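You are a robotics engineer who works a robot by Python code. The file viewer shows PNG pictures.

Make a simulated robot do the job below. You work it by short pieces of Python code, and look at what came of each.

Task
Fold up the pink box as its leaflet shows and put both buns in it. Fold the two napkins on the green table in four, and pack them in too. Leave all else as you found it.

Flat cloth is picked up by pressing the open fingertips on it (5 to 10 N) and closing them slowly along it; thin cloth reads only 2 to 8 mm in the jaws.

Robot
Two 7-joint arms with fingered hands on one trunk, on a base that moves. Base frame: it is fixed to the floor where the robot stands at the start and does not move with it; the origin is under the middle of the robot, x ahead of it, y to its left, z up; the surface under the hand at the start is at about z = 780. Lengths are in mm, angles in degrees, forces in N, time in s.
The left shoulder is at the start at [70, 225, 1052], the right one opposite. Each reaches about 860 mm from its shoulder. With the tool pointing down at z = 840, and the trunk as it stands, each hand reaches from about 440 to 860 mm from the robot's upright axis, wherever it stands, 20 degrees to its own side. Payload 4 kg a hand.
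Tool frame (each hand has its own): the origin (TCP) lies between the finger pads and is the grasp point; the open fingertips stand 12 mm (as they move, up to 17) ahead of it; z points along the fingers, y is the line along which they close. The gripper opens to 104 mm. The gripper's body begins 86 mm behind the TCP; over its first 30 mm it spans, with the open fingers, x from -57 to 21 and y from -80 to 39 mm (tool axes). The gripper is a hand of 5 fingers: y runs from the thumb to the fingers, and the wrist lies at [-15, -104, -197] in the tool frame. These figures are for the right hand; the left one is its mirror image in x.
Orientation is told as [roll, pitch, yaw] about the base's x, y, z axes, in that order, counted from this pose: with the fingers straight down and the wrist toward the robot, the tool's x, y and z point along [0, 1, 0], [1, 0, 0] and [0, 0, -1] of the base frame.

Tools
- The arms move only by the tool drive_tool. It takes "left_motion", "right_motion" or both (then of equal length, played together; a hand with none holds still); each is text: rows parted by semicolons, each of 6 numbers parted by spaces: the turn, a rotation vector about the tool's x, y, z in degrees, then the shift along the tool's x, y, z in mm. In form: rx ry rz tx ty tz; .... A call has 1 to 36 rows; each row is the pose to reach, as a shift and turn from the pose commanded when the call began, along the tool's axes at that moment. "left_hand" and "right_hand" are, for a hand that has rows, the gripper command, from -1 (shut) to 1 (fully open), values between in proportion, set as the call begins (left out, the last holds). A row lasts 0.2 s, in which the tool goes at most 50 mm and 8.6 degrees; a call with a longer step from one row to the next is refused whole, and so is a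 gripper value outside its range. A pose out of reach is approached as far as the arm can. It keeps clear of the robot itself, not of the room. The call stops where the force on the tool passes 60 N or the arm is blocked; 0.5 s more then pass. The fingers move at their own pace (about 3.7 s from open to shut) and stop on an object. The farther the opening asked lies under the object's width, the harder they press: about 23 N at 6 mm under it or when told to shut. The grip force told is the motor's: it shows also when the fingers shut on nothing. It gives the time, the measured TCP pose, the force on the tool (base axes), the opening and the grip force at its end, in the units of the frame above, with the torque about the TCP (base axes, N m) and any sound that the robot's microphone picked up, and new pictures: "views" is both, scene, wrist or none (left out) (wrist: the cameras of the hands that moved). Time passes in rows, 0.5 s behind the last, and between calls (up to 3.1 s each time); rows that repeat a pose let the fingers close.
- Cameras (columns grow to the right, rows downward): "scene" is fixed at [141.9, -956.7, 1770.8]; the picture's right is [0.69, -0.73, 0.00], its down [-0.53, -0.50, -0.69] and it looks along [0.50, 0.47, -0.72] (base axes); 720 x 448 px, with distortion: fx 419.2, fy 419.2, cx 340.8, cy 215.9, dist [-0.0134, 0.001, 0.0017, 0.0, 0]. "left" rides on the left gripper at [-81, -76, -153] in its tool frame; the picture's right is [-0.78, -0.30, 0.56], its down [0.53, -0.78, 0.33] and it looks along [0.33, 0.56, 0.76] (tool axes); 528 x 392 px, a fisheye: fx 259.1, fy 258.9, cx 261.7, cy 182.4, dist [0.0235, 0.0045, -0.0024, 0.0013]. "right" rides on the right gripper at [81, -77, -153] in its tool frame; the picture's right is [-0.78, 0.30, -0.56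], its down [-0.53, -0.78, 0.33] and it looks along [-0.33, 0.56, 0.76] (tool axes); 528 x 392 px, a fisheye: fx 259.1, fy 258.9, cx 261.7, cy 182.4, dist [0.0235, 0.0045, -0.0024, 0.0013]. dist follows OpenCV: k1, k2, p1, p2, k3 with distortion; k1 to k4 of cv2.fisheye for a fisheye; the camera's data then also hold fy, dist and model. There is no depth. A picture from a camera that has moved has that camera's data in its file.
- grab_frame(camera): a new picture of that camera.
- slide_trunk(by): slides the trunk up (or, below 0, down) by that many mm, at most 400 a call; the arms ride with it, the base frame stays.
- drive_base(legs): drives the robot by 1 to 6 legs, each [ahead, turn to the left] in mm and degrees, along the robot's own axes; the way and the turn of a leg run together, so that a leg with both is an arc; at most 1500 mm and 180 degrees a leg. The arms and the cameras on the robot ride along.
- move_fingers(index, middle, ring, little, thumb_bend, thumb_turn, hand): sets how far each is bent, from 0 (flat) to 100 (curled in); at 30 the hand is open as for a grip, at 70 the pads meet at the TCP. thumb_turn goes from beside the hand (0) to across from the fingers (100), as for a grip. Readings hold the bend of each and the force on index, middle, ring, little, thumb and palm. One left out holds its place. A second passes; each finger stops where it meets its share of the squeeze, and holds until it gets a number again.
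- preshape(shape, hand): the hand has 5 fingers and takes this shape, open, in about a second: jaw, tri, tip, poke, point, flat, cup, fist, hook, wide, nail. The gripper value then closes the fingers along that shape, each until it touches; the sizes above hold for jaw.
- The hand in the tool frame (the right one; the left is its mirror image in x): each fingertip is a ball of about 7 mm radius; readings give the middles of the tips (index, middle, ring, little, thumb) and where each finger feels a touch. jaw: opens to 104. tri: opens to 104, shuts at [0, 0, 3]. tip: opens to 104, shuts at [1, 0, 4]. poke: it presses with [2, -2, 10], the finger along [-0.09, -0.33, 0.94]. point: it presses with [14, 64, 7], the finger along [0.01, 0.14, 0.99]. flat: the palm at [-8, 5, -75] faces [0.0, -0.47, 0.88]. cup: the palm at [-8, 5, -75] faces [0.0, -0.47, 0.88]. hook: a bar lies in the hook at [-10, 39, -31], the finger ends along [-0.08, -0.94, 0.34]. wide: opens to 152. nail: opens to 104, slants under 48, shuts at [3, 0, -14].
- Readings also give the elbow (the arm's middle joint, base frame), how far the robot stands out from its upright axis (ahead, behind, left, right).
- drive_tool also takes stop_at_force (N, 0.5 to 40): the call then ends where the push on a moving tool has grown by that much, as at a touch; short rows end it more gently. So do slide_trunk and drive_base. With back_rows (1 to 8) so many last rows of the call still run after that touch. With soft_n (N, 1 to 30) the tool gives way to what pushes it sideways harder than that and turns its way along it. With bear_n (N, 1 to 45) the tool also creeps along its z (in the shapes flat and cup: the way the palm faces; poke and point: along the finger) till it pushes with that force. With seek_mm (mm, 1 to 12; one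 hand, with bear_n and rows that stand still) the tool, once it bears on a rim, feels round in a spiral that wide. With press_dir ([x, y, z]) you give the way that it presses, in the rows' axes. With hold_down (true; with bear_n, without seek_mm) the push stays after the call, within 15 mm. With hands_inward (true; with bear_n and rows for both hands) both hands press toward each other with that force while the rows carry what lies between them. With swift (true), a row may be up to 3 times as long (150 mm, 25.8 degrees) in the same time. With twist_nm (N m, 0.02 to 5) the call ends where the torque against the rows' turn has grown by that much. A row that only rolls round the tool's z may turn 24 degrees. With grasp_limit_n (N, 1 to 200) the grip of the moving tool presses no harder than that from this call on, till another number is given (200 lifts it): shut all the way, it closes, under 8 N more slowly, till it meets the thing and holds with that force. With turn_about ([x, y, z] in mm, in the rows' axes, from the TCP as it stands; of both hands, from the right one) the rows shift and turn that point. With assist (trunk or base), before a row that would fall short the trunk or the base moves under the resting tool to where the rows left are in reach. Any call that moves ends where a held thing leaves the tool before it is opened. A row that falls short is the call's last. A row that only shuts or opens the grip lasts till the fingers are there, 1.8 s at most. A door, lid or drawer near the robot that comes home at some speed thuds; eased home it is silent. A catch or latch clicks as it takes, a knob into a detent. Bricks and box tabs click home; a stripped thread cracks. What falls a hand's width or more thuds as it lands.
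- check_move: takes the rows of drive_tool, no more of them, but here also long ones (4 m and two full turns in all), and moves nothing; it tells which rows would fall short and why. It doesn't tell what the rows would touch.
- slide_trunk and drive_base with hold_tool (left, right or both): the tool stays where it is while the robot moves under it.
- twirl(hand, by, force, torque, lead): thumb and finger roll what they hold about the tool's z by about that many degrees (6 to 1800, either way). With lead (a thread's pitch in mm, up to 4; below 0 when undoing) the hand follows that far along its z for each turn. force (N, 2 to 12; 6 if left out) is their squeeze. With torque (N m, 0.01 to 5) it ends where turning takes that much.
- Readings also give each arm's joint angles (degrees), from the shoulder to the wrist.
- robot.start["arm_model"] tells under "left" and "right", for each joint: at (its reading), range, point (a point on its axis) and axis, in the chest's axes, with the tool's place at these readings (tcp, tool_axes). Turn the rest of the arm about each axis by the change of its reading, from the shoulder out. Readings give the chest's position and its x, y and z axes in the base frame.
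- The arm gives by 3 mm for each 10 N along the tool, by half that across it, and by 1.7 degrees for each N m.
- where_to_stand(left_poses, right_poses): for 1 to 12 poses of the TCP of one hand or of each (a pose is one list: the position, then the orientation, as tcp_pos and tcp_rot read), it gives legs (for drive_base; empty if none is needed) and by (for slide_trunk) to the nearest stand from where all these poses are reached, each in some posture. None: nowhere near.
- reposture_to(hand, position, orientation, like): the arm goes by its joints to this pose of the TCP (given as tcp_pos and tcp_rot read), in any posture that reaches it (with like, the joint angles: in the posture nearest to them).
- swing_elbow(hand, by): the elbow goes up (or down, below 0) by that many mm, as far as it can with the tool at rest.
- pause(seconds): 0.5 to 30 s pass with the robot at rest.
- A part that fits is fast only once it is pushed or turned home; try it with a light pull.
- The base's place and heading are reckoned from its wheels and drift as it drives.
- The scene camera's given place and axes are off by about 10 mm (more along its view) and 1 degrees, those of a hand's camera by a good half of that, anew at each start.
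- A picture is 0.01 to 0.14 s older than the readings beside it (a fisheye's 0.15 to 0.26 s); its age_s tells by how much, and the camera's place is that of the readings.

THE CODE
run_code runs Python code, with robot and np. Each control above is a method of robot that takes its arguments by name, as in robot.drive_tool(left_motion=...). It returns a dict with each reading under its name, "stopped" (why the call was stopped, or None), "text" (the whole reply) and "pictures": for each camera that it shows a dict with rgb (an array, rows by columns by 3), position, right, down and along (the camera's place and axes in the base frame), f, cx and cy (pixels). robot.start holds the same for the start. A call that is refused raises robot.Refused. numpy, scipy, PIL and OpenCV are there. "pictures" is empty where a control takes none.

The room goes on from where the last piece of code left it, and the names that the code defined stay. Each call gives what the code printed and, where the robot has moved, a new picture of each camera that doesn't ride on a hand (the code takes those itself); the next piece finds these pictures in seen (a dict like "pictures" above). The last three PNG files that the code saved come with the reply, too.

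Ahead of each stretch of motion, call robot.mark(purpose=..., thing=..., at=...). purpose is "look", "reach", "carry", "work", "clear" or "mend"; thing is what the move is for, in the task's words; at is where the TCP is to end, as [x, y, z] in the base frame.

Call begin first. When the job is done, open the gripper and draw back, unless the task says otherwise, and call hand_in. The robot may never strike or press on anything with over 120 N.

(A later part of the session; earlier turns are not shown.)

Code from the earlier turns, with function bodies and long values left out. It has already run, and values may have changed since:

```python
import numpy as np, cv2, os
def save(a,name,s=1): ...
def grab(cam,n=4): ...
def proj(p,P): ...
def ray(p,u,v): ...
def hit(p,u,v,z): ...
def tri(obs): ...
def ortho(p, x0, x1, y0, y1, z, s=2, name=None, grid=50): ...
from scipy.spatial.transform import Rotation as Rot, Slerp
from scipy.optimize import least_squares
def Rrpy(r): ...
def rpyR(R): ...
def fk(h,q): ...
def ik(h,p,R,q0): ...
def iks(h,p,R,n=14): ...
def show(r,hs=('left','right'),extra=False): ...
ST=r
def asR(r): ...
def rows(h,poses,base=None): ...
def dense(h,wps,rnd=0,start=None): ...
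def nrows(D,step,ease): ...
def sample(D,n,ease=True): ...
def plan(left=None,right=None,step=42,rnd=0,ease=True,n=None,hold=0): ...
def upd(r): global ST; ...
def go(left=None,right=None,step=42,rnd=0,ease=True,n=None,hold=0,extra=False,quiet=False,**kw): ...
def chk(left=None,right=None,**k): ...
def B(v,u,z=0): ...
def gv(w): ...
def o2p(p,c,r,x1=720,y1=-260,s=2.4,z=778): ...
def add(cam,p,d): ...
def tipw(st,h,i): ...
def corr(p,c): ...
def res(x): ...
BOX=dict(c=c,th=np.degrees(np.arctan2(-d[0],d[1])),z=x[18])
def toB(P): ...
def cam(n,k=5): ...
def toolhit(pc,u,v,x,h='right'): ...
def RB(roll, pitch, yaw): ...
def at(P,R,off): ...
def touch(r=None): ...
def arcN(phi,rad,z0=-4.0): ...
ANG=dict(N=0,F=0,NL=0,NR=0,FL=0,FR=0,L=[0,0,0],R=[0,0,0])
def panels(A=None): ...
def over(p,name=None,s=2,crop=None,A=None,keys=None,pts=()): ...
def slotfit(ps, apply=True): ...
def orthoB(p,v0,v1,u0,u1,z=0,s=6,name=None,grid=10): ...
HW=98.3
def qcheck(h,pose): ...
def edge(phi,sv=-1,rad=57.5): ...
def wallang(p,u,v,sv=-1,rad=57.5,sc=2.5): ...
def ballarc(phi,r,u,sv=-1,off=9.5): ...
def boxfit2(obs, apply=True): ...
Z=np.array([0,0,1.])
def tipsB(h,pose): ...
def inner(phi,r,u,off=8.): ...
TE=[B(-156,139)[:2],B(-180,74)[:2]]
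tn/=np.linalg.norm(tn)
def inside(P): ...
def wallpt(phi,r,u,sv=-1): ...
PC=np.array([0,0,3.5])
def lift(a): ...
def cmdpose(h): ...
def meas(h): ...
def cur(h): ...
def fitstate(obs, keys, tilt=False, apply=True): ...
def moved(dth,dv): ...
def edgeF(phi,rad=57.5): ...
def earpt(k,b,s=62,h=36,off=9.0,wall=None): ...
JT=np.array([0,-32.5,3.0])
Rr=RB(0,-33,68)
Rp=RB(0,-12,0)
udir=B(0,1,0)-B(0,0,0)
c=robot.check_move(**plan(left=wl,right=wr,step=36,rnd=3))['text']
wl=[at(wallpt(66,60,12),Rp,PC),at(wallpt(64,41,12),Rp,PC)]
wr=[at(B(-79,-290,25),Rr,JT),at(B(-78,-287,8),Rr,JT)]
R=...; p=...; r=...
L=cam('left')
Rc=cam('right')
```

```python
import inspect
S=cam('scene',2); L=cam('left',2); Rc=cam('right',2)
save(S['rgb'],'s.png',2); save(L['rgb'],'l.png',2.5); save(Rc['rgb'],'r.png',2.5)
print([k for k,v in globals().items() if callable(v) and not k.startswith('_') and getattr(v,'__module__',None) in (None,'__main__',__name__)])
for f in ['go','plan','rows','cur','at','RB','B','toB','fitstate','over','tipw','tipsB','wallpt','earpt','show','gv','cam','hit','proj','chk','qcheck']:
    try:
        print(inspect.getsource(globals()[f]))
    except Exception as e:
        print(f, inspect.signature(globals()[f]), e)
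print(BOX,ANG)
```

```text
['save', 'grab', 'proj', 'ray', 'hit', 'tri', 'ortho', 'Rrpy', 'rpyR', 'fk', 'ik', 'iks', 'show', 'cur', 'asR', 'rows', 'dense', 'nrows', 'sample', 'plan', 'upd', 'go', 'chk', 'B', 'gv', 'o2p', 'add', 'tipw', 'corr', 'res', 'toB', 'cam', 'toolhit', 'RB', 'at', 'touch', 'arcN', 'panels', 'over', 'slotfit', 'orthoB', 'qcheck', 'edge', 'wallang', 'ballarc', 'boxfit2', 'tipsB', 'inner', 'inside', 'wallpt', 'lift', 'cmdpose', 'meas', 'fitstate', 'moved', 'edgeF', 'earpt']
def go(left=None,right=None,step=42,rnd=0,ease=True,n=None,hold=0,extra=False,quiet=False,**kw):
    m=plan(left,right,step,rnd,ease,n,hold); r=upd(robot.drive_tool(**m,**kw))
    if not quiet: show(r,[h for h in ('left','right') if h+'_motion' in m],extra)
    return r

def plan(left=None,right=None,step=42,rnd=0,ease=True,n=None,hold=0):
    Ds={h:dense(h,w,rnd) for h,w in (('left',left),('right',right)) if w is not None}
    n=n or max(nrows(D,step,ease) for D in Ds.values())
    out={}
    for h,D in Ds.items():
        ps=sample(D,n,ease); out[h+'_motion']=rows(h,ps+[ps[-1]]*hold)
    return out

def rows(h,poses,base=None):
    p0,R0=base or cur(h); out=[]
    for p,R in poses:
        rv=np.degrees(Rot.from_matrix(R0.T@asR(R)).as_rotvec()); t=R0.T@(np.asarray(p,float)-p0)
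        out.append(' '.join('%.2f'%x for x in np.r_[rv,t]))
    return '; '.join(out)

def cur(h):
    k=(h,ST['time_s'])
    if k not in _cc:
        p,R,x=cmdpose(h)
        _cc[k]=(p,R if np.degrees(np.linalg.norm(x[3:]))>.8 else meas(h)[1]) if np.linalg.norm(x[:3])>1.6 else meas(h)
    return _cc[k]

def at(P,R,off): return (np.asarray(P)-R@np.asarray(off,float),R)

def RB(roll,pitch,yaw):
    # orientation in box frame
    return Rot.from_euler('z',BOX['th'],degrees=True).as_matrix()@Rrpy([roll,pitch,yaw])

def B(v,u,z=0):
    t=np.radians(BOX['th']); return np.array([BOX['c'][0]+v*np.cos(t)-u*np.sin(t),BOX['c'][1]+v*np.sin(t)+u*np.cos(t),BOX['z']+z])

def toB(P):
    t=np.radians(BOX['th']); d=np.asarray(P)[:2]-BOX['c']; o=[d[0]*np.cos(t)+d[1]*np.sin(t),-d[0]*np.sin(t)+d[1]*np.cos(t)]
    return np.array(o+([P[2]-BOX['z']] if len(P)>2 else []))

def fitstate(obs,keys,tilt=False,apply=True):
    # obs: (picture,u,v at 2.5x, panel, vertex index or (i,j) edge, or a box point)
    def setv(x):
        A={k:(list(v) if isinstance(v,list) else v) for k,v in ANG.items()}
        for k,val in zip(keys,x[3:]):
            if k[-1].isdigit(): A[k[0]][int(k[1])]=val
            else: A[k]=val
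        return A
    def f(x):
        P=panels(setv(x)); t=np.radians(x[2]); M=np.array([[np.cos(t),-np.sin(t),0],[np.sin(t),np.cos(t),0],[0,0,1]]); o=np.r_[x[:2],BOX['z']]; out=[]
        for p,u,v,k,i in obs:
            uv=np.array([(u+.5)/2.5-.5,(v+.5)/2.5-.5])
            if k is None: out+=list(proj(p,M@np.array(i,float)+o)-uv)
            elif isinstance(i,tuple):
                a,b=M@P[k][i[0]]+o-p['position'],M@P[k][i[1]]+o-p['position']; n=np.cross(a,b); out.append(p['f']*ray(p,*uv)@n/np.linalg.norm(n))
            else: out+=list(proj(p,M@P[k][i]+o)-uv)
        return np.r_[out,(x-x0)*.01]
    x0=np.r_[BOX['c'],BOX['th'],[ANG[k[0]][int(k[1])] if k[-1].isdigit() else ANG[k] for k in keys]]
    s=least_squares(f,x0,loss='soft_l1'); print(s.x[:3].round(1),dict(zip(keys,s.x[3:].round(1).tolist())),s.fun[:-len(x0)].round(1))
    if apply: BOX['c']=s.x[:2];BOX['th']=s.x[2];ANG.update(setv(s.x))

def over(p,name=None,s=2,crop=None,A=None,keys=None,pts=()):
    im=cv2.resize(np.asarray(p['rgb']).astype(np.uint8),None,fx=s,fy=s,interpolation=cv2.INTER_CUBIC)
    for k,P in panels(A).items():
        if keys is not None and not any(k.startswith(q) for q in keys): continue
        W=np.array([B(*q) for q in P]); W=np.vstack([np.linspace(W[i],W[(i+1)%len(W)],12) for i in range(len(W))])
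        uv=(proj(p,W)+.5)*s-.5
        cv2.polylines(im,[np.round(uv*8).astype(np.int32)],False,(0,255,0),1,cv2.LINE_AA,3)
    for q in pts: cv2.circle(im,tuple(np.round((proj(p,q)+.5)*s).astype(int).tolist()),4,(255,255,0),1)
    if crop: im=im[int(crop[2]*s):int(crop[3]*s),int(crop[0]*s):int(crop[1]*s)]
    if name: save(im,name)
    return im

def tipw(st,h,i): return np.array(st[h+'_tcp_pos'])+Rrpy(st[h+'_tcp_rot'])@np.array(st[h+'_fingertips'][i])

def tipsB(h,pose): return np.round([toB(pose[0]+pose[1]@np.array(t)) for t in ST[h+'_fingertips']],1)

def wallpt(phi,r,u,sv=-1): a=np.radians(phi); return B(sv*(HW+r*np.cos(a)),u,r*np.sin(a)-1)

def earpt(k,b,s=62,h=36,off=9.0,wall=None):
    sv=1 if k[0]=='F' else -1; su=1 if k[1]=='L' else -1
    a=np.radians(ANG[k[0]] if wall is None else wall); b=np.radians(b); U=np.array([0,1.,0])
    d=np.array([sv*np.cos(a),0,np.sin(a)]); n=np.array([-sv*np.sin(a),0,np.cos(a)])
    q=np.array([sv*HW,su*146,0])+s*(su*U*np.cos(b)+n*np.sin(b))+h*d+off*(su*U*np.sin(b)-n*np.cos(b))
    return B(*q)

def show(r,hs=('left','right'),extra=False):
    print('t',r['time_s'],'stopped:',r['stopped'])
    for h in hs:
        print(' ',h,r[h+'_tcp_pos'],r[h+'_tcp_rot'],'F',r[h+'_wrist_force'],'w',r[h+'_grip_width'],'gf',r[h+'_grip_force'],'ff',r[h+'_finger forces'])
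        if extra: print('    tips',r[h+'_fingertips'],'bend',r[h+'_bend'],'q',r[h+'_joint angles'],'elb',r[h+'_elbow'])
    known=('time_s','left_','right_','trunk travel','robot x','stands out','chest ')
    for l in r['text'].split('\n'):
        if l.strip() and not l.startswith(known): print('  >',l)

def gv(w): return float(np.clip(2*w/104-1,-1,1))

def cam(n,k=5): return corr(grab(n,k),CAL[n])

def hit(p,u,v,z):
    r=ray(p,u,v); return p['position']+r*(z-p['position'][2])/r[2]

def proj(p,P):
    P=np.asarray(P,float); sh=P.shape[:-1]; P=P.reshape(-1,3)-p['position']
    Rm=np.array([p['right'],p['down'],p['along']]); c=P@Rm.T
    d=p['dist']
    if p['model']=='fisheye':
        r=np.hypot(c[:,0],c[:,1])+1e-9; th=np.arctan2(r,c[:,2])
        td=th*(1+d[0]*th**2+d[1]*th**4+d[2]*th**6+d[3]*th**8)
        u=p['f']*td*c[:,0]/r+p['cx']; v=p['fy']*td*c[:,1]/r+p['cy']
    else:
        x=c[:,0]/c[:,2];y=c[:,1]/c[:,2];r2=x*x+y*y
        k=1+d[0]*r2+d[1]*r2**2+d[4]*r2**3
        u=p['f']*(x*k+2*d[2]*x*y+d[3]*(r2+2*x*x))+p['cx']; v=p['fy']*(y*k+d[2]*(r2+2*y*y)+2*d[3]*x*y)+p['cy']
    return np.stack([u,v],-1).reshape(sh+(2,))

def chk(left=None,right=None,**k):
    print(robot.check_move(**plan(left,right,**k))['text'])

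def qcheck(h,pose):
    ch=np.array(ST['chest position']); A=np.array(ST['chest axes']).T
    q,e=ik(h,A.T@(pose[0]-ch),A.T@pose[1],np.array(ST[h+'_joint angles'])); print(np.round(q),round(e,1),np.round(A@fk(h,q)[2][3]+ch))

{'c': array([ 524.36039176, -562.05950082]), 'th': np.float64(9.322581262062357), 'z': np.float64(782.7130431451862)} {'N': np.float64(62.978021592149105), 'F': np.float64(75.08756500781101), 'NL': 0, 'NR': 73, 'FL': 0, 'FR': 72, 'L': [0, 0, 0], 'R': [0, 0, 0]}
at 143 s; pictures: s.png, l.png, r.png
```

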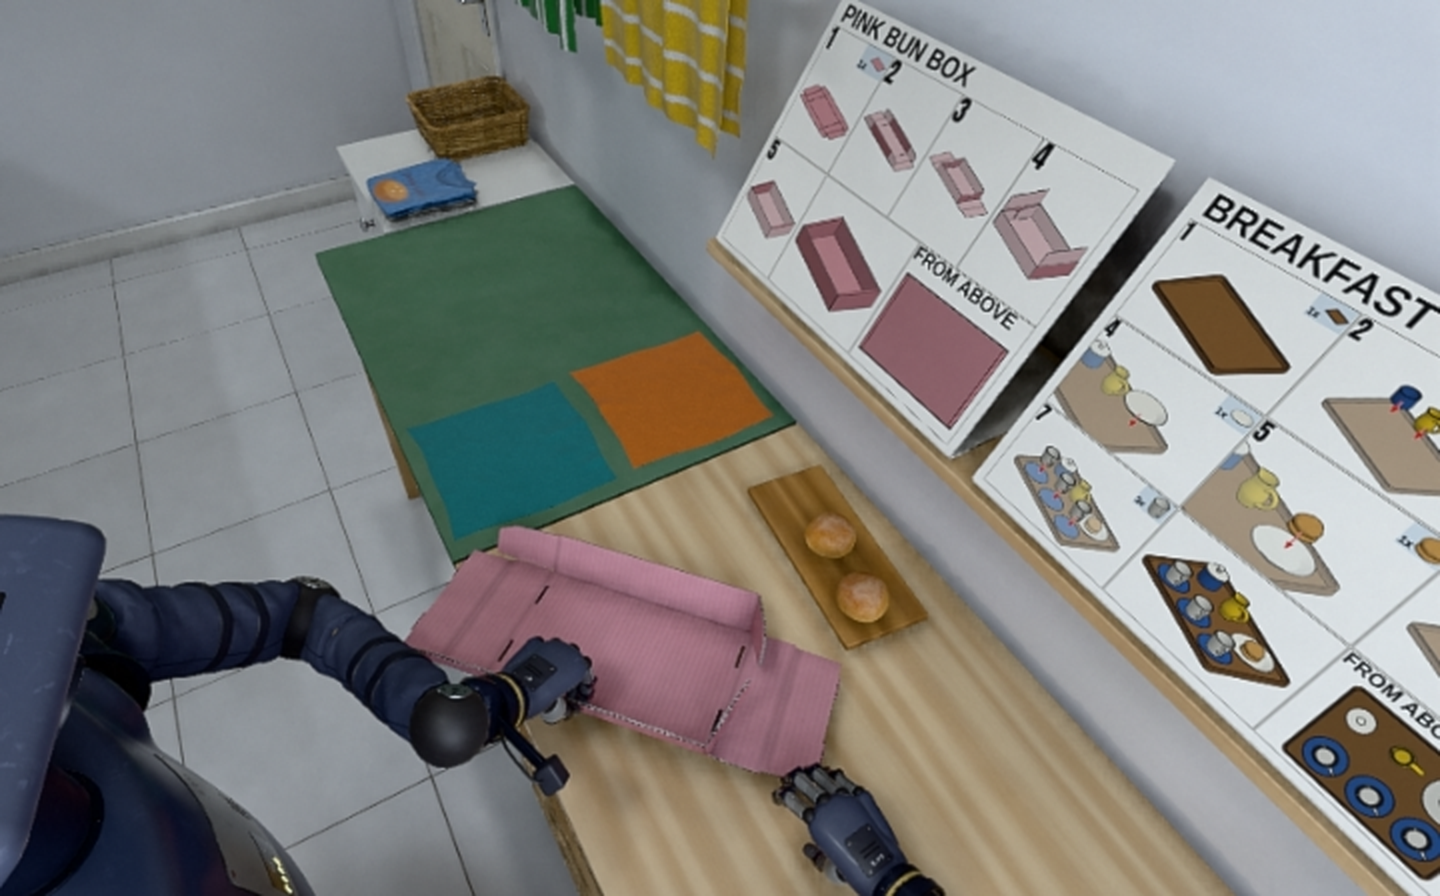

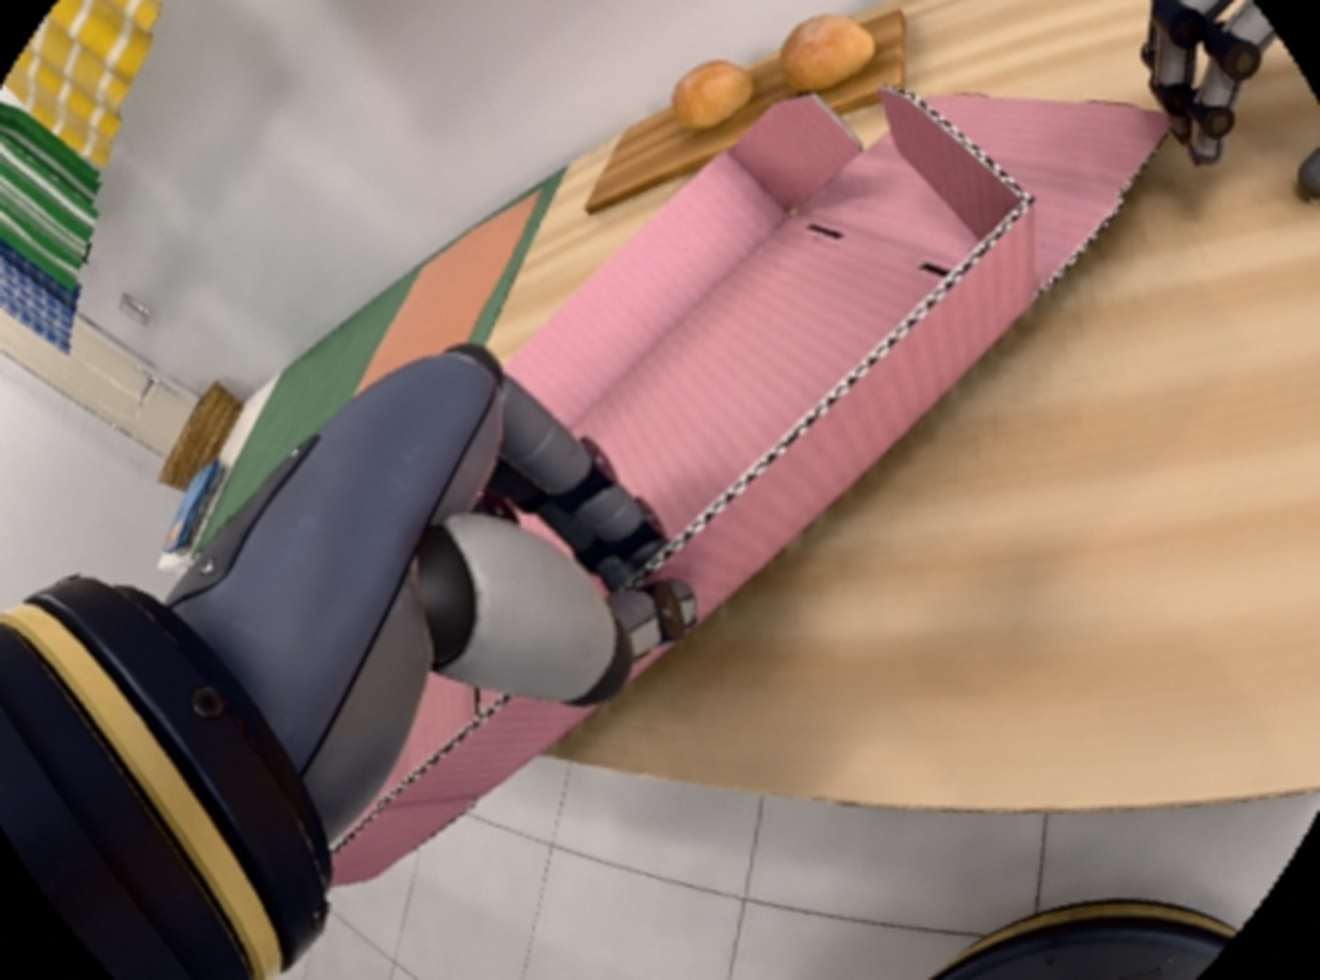

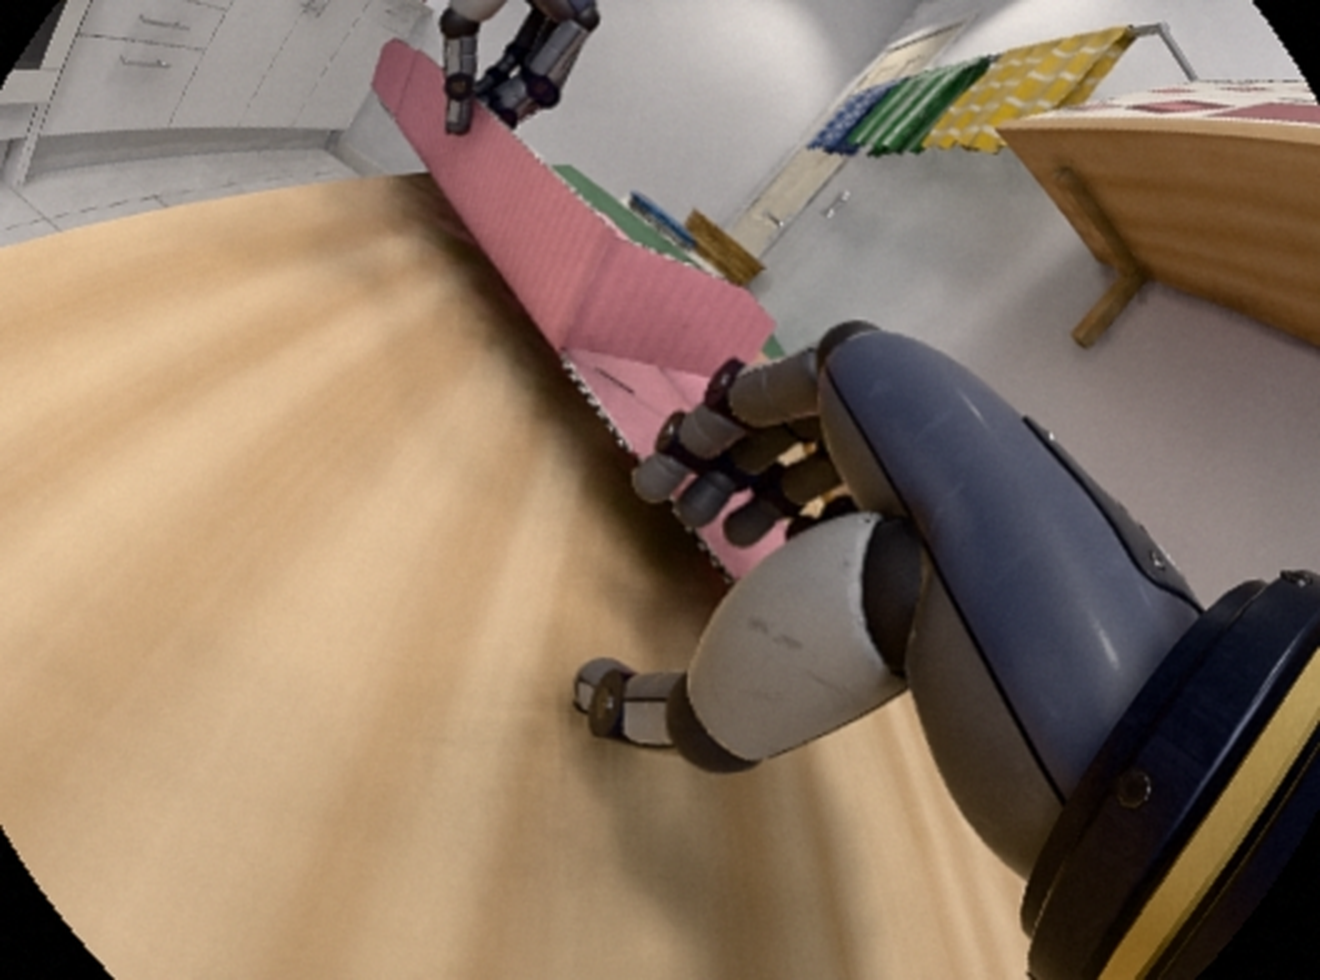

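```python
print(TE,tn,HW)
show(ST,extra=True)
```

```text
[array([ 387.50259193, -453.35332661]), array([ 367.26091741, -519.6200197 ])] [ 0.95637771 -0.29213298] 98.3
t 142.6 stopped: None
  left [409.9, -569.0, 855.3] [-0.2, -12.3, 9.6] F [-0.4, -1.7, 0.6] w 0.0 gf 22.7 ff [12.5, 5.5, 1.0, 0.1, 18.8, 0.0]
    tips [[-4.8, 6.0, 4.3], [11.2, 3.5, 2.9], [27.4, -0.8, -0.9], [41.8, 1.7, -13.2], [-2.6, -7.0, 1.8]] bend [70.0, 71.0, 72.0, 72.0, 68.0, 100.0] q [36.7, 16.0, -71.3, 122.2, -9.2, -109.7, 76.1] elb [237.0, -288.0, 917.0]
  right [499.5, -832.2, 811.3] [0.0, -33.5, 77.2] F [2.5, 1.3, -1.2] w 49.6 gf 0.0 ff [0.0, 0.0, 0.0, 0.0, 0.2, 0.0]
    tips [[5.8, 31.5, 4.3], [-10.2, 32.3, 3.6], [-26.8, 32.6, 0.0], [-43.2, 35.3, -11.5], [0.8, -32.8, 2.9]] bend [51.0, 51.0, 51.0, 51.0, 51.0, 100.0] q [30.7, 49.0, -37.9, 71.0, 130.1, -67.2, -93.3] elb [168.0, -1052.0, 985.0]
  > left joints allow a turn about the tool's z of: [280.0, -30.0]
at 143 s; pictures: none, as the robot has not moved
```

```python
def fit6(obs,keys=(),x0=None,prior=.01,quiet=False):
    # obs: (pic,scale,u,v,panel,vertex/edge or box point)
    def setv(x):
        A={k:(list(v) if isinstance(v,list) else v) for k,v in ANG.items()}
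        for k,val in zip(keys,x[6:]):
            if k[-1].isdigit(): A[k[0]][int(k[1])]=val
            else: A[k]=val
        return A
    def T(x): return Rot.from_euler('xyz',x[3:6],degrees=True).as_matrix(),x[:3]
    def f(x):
        P=panels(setv(x)); M,o=T(x); out=[]
        for p,s,u,v,k,i in obs:
            uv=np.array([(u+.5)/s-.5,(v+.5)/s-.5])
            if k is None: out+=list(proj(p,M@np.array(i,float)+o)-uv)
            elif isinstance(i,tuple):
                a,b=M@P[k][i[0]]+o-p['position'],M@P[k][i[1]]+o-p['position']; n=np.cross(a,b); out.append(p['f']*ray(p,*uv)@n/np.linalg.norm(n))
            else: out+=list(proj(p,M@P[k][i]+o)-uv)
        return np.r_[out,(x-xi)*prior]
    xi=np.r_[x0 if x0 is not None else np.r_[BOX['c'],BOX['z'],0,0,BOX['th']],[ANG[k[0]][int(k[1])] if k[-1].isdigit() else ANG[k] for k in keys]]
    s=least_squares(f,xi,loss='soft_l1')
    if not quiet: print(s.x[:6].round(1),dict(zip(keys,s.x[6:].round(1).tolist())),s.fun[:-len(xi)].round(1))
    return s.x[:6],T(s.x),setv(s.x)
def over6(p,T,A,name,s=2.5,pts=()):
    im=cv2.resize(np.asarray(p['rgb']).astype(np.uint8),None,fx=s,fy=s,interpolation=cv2.INTER_CUBIC)
    for k,P in panels(A).items():
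        W=P@T[0].T+T[1]; W=np.vstack([np.linspace(W[i],W[(i+1)%len(W)],12) for i in range(len(W))])
        uv=(proj(p,W)+.5)*s-.5
        cv2.polylines(im,[np.round(uv*8).astype(np.int32)],False,(0,255,0),1,cv2.LINE_AA,3)
    for q in pts: cv2.circle(im,tuple(np.round((proj(p,q)+.5)*s).astype(int).tolist()),4,(255,255,0),1)
    save(im,name)
obs=[(S,2,541,595,None,(51.3,141.85,0)),(S,2,505,650,None,(-51.3,141.85,0)),(S,2,740,657,None,(51.3,-141.85,0)),(S,2,718,720,None,(-51.3,-141.85,0)),
(L,2.5,825,231,None,(51.3,-141.85,0)),(Rc,2.5,614,379,None,(-51.3,-141.85,0)),(L,2.5,1168,130,'R2',3),(L,2.5,1030,203,'N',2),(Rc,2.5,615,232,'N',2),(Rc,2.5,420,52,'N',1),(L,2.5,660,553,'N',(1,2)),(L,2.5,350,835,'N',(1,2)),(L,2.5,727,153,'F',2),(L,2.5,520,355,'F',(1,2)),(L,2.5,790,210,'F',3)]
x6,T6,A6=fit6(obs,['N','F'],np.r_[500,-530,795,0,8,26])
over6(S,T6,A6,'s.png',2);over6(L,T6,A6,'l.png');over6(Rc,T6,A6,'r.png')
for k in ('R2','R0','L2','L0','N'):
    W=panels(A6)[k]@T6[0].T+T6[1]; print(k,W.round(1).tolist(),[inside(w) for w in W])
```

```text
[ 5.148e+02 -5.352e+02  7.962e+02 -2.000e-01  8.700e+00  2.420e+01] {'N': 64.4, 'F': 58.4} [ 1.4 -0.7  1.  -0.3  0.2 -0.2 -0.8  0.4 -0.4  0.1 -0.9  1.4  2.6 -6.9
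 -0.8 -2.5 -1.3  0.3 -0.5 -0.3 -1.4  1.2 -1.7  0.2  0.2 -0.1  2.3]
R2 [[520.7, -767.2, 810.8], [684.7, -693.4, 783.3], [707.6, -744.0, 783.6], [543.5, -817.8, 811.0]] [219.1, 354.4, 391.0, 255.7]
R0 [[487.0, -709.4, 811.6], [663.7, -629.9, 782.0], [687.8, -683.2, 782.2], [511.1, -762.8, 811.9]] [170.0, 315.8, 354.3, 208.6]
L2 [[344.8, -377.0, 809.1], [508.8, -303.2, 781.6], [486.0, -252.6, 781.4], [322.0, -326.4, 808.9]] [-63.2, 72.2, 35.6, -99.7]
L0 [[365.8, -440.5, 810.4], [542.5, -361.0, 780.8], [518.4, -307.6, 780.6], [341.8, -387.2, 810.2]] [-24.5, 121.2, 82.7, -63.1]
N [[366.4, -442.6, 810.5], [351.1, -449.3, 865.5], [470.5, -714.2, 866.7], [485.9, -707.5, 811.7]] [-23.3, -36.0, 155.6, 168.3]
at 143 s; pictures: s.png, l.png, r.png
```

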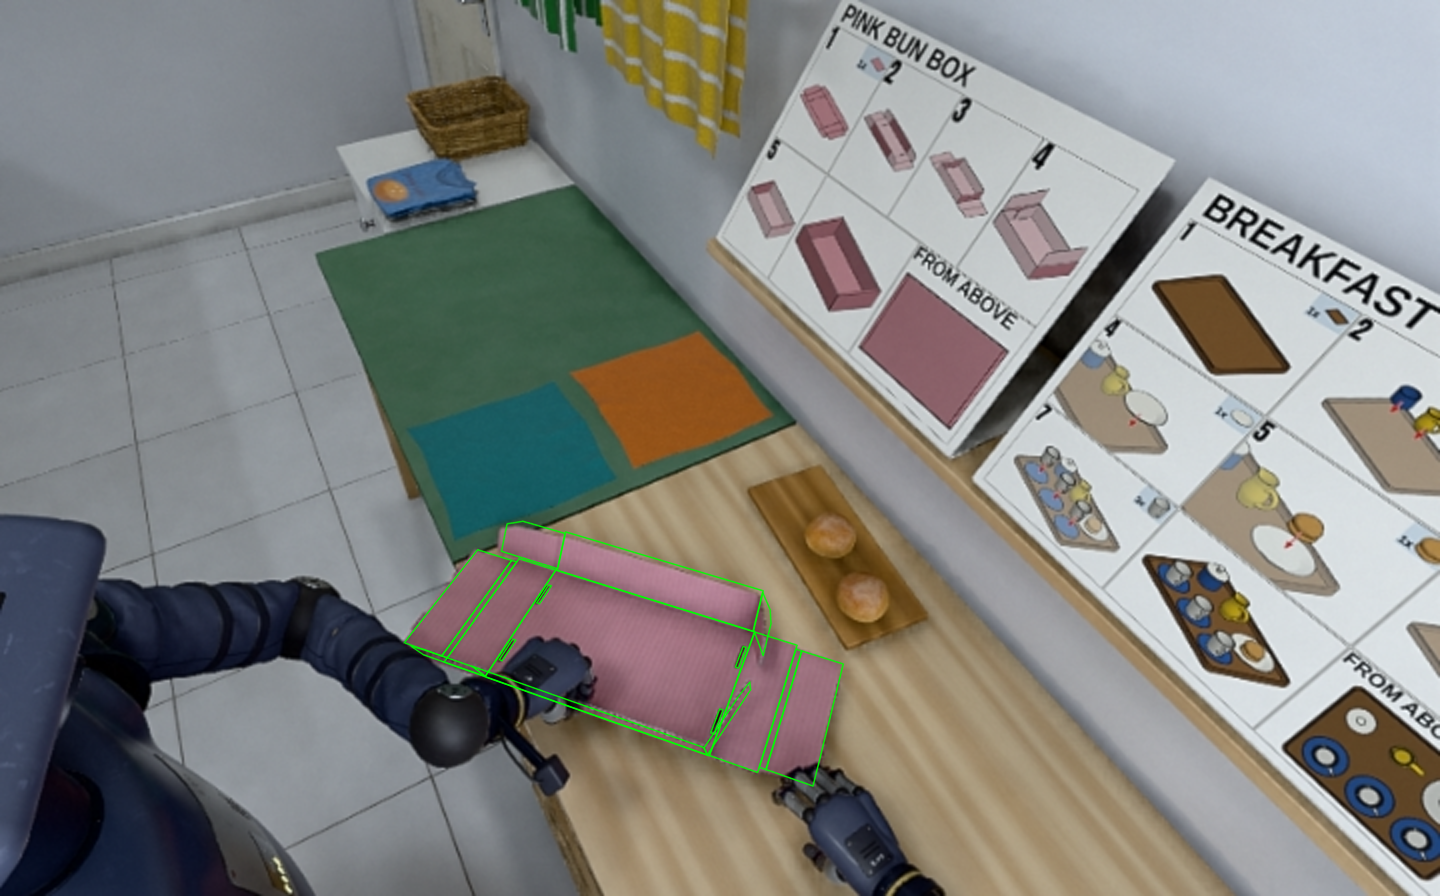

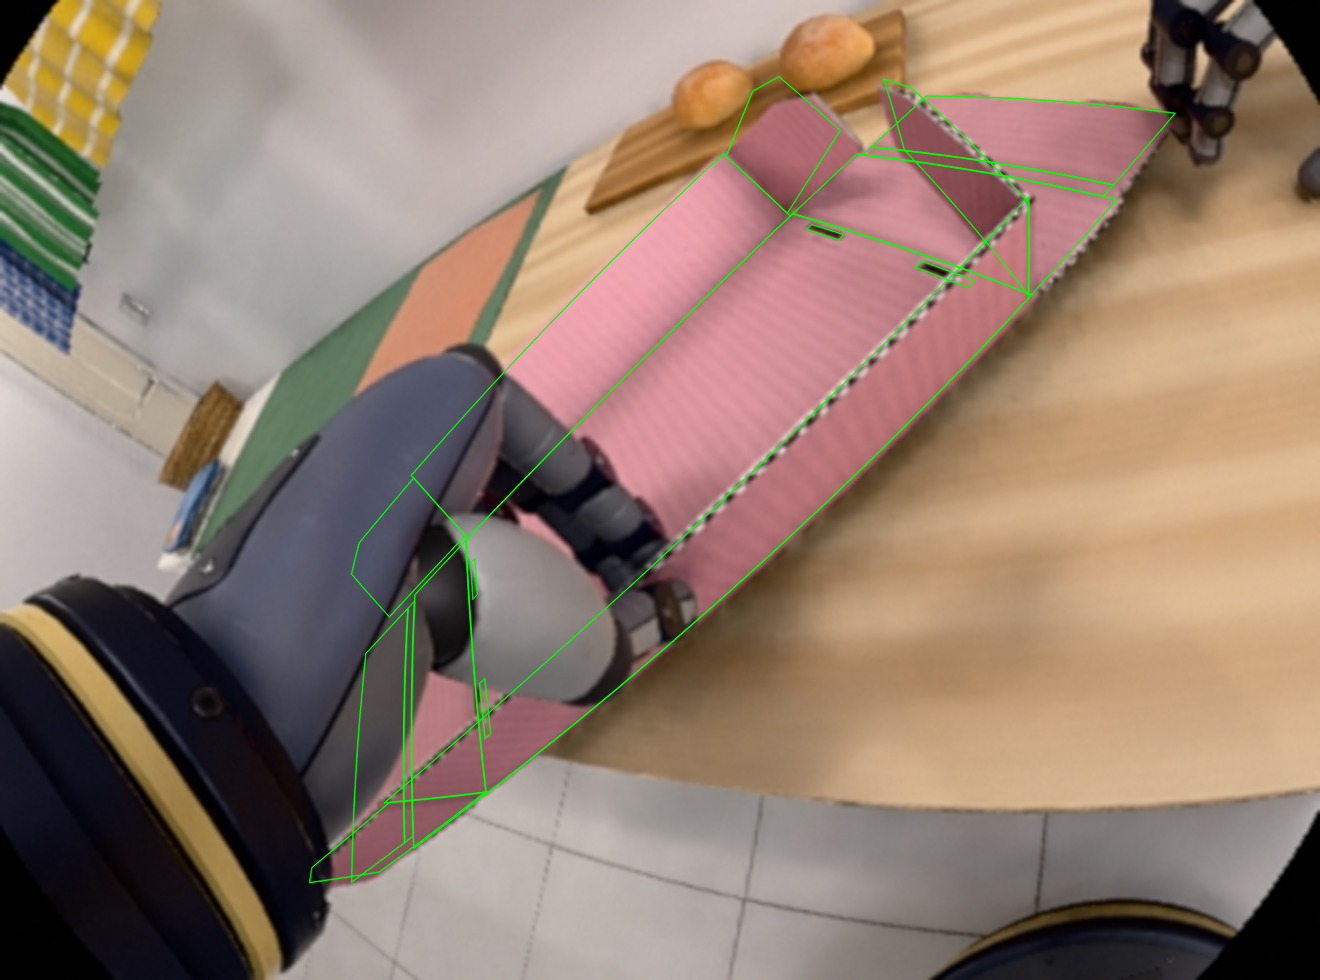

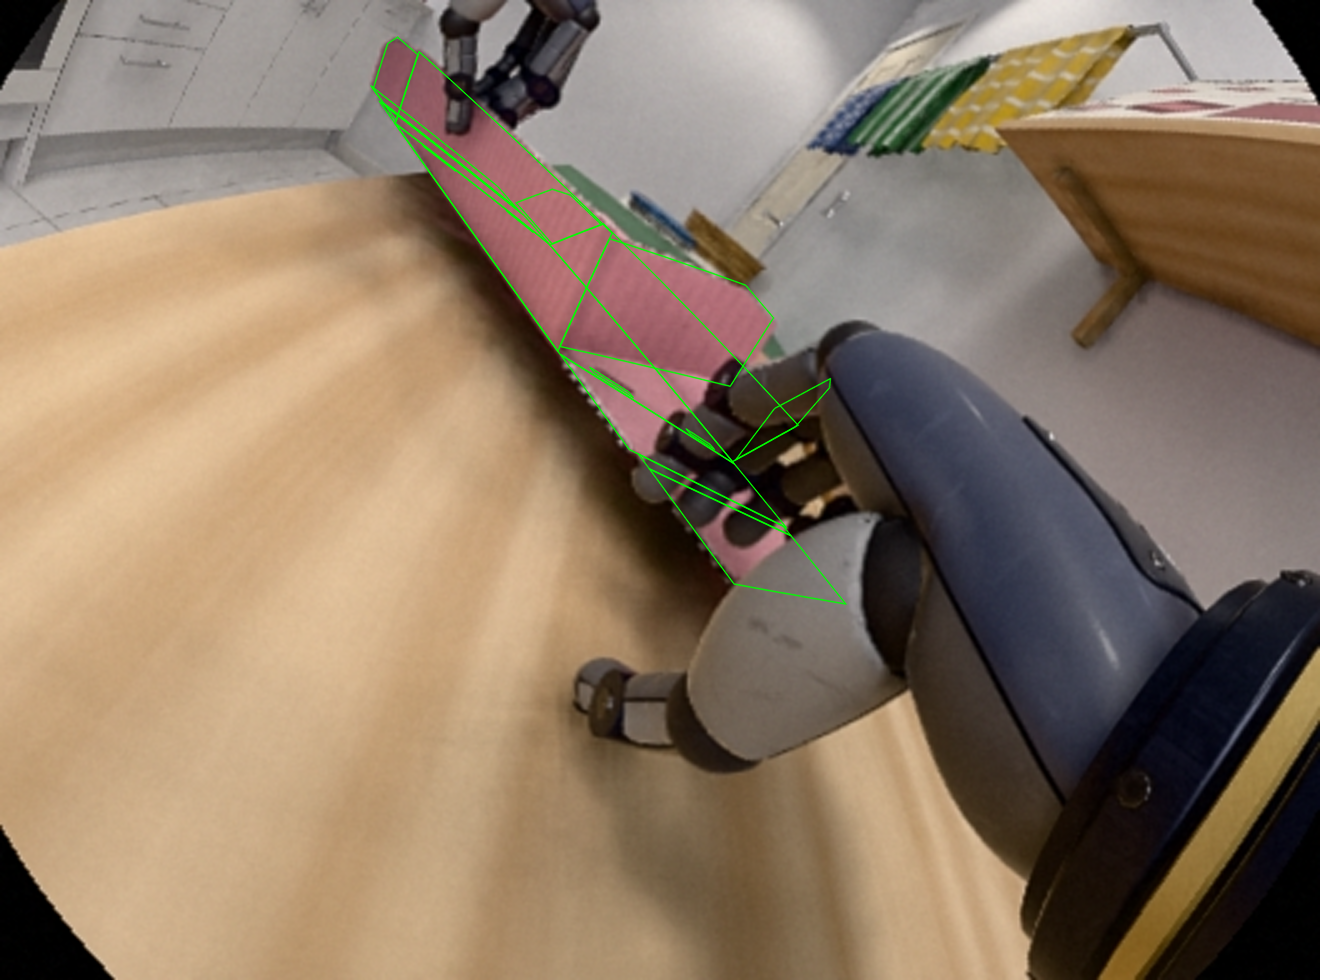

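```python
obs2=obs+[(L,2.5,812,97,'FR',3),(L,2.5,862,145,'FR',4),(L,2.5,884,88,'NR',3),(Rc,2.5,775,322,'NR',3)]
obs2=[o for o in obs2 if o[4]!='R2']+[(L,2.5,1168,130,None,(-91,-266,0))]
x6,T6,A6=fit6(obs2,['N','F','FR','NR'],x6)
print(robot.start['arm_model']['right'][0] if isinstance(robot.start['arm_model']['right'],list) else robot.start['arm_model']['right'])
for th in (24,14):
    BOX['c']=np.array([515.,-535.]) if th==24 else np.array([521.,-553.]);BOX['th']=th
    print('th',th)
    for nm,P,R,off in [('wedge',B(-78,-258,7),RB(0,-42,85),JT),('mid',B(-60,-230,75),RB(0,-35,88),JT),('top',B(-40,-157,105),RB(0,-30,90),JT),('F',B(140,-100,35),RB(0,-10,70),(6,28,4)),('behind',B(0,-215,85),RB(0,-20,90),(-11,28,4)),('over',B(0,-105,67),RB(0,-20,90),(-11,28,4)),('pinch',B(0,-144,25),RB(0,0,90),(-11,0,4))]:
        print(nm,end=' ');qcheck('right',at(P,R,off))
```

```text
[ 5.142e+02 -5.349e+02  7.952e+02 -1.000e-01  8.900e+00  2.440e+01] {'N': 65.2, 'F': 68.1, 'FR': 68.7, 'NR': 72.7} [ 1.  -0.3  0.8 -0.  -0.1 -0.  -1.   0.5 -0.3  1.2 -1.5  1.8 -1.9 -2.3
 -1.   1.1 -0.5 -0.2 -1.   1.3 -1.2 -0.5  0.4  0.   3.4 -1.6 -3.6  1.7
  1.3 -0.1 -2.2 -1.6 -0.1  0.9 -4.4]
{'at': [18.06, 134.92, -18.0, 128.86, 110.18, -34.73, 28.57], 'range': [[-66.0, 170.0], [-23.0, 147.0], [-147.0, 147.0], [2.0, 144.0], [-164.0, 164.0], [-115.0, 115.0], [-172.0, 172.0]], 'point': [[69.9, -154.9, 0.1], [69.9, -224.9, 0.1], [48.2, -295.0, 66.6], [17.0, -462.9, 223.4], [114.5, -449.4, 199.9], [303.0, -391.6, 125.4], [336.2, -391.5, 81.5]], 'axis': [[0.0, -1.0, 0.0001], [-0.9507, 0.0, -0.3102], [-0.219, -0.708, 0.6714], [0.085, 0.6717, 0.736], [0.8943, 0.2742, -0.3535], [0.383, -0.8777, 0.2881], [0.6033, 0.0015, -0.7975]], 'slides': [False, False, False, False, False, False, False], 'tcp': [407.8, -376.4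, -71.7], 'tool_axes': [[-0.0019, 1.0, 0.0004], [1.0, 0.0019, 0.0018], [0.0018, 0.0004, -1.0]]}
th 24
wedge [  62.   17.  -49.    7.  121. -110. -122.] 19.0 [ 328. -894. 1034.]
mid [  64.   20.  -50.   25.  121. -107. -107.] 0.1 [ 329. -909. 1046.]
top [ 62.  21. -53.  48. 121. -96. -92.] 0.0 [ 322. -916. 1035.]
F [ 73.  -4. -63.   7. 109. -68. -97.] 42.5 [ 356. -772. 1084.]
behind [  75.   11.  -60.    7.  111. -103. -118.] 20.5 [ 357. -859. 1094.]
over [  65.   13.  -58.   32.  112.  -94. -101.] 0.0 [ 340. -868. 1045.]
pinch [ 65.  16. -66.  46.  99. -85. -91.] 0.0 [ 336. -883. 1044.]
th 14
wedge [  47.   32.  -43.   40.  129.  -98. -108.] 0.0 [ 258. -976.  986.]
mid [ 51.  36. -46.  57. 126. -91. -93.] 0.0 [ 262. -993. 1008.]
top [ 54.  32. -50.  67. 122. -84. -83.] 0.0 [ 281. -973. 1014.]
F [ 73.   0. -61.   7. 109. -68. -93.] 19.4 [ 357. -796. 1082.]
behind [  64.   27.  -54.   36.  114.  -96. -101.] 0.0 [ 315. -948. 1051.]
over [ 57.  26. -55.  55. 113. -83. -88.] 0.0 [ 303. -938. 1017.]
pinch [ 60.  25. -63.  62.  96. -79. -78.] 0.0 [ 310. -936. 1027.]
at 143 s; pictures: none, as the robot has not moved
```

```python
ANG.update(N=65.,F=68.,FR=69.,NR=73.)
BOX['c']=np.array([519.5,-559.4]);BOX['th']=11.3
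pl,Rl=meas('left')
Rz=lambda a: Rot.from_euler('z',a,degrees=True).as_matrix()
th0=tipw(ST,'right',4); print(th0,toB(th0))
wl=[(pl,Rz(-14)@Rl)]
wr=[at(B(-78,-290,8),RB(0,-42,80),JT)]
qcheck('right',wr[0])
robot.mark(purpose='carry',thing='pink box',at=[float(x) for x in pl])
r=go(left=wl,right=wr,n=7,hold=1,extra=True)
L=cam('left',2);Rc=cam('right',2);S=cam('scene',2)
Tg=(Rot.from_euler('xyz',[0,8.8,10.4],degrees=True).as_matrix(),pl+Rz(-14)@(T6[1]-pl))
over6(S,Tg,ANG,'s.png',2);over6(L,Tg,ANG,'l.png');over6(Rc,Tg,ANG,'r.png')
```

```text
[ 493.01482111 -857.13367396  790.778198  ] [ -84.31152008 -286.77233635    8.06515485]
[  41.   39.  -40.   47.  132.  -92. -106.] 0.0 [  224. -1009.   982.]
t 144.3 stopped: None
  left [410.2, -568.8, 855.1] [-0.1, -12.5, -4.4] F [1.2, -3.6, 1.9] w 0.0 gf 23.6 ff [13.9, 5.9, 0.7, 0.0, 20.5, 0.0]
    tips [[-5.3, 6.2, 3.5], [9.5, 2.8, 2.7], [27.4, -0.8, -0.9], [41.8, 1.7, -13.2], [-2.6, -7.0, 1.8]] bend [70.0, 71.0, 72.0, 72.0, 68.0, 100.0] q [37.4, 23.1, -71.0, 126.3, -3.2, -97.4, 69.1] elb [234.0, -249.0, 928.0]
  right [500.3, -837.0, 814.8] [0.1, -41.9, 91.5] F [1.3, 1.7, -3.2] w 49.6 gf 0.1 ff [0.1, 0.0, 0.0, 0.1, 0.0, 0.0]
    tips [[5.8, 31.5, 4.3], [-10.2, 32.3, 3.6], [-26.8, 32.6, 0.0], [-43.2, 35.3, -11.5], [0.8, -32.8, 2.9]] bend [51.0, 51.0, 51.0, 51.0, 51.0, 100.0] q [41.2, 38.7, -39.4, 46.4, 131.7, -92.8, -105.4] elb [226.0, -1007.0, 982.0]
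  > left joints allow a turn about the tool's z of: [270.0, -40.0]
  > right joints allow a turn about the tool's z of: [80.0, -40.0]
at 144 s; pictures: scene, s.png, l.png, r.png
```

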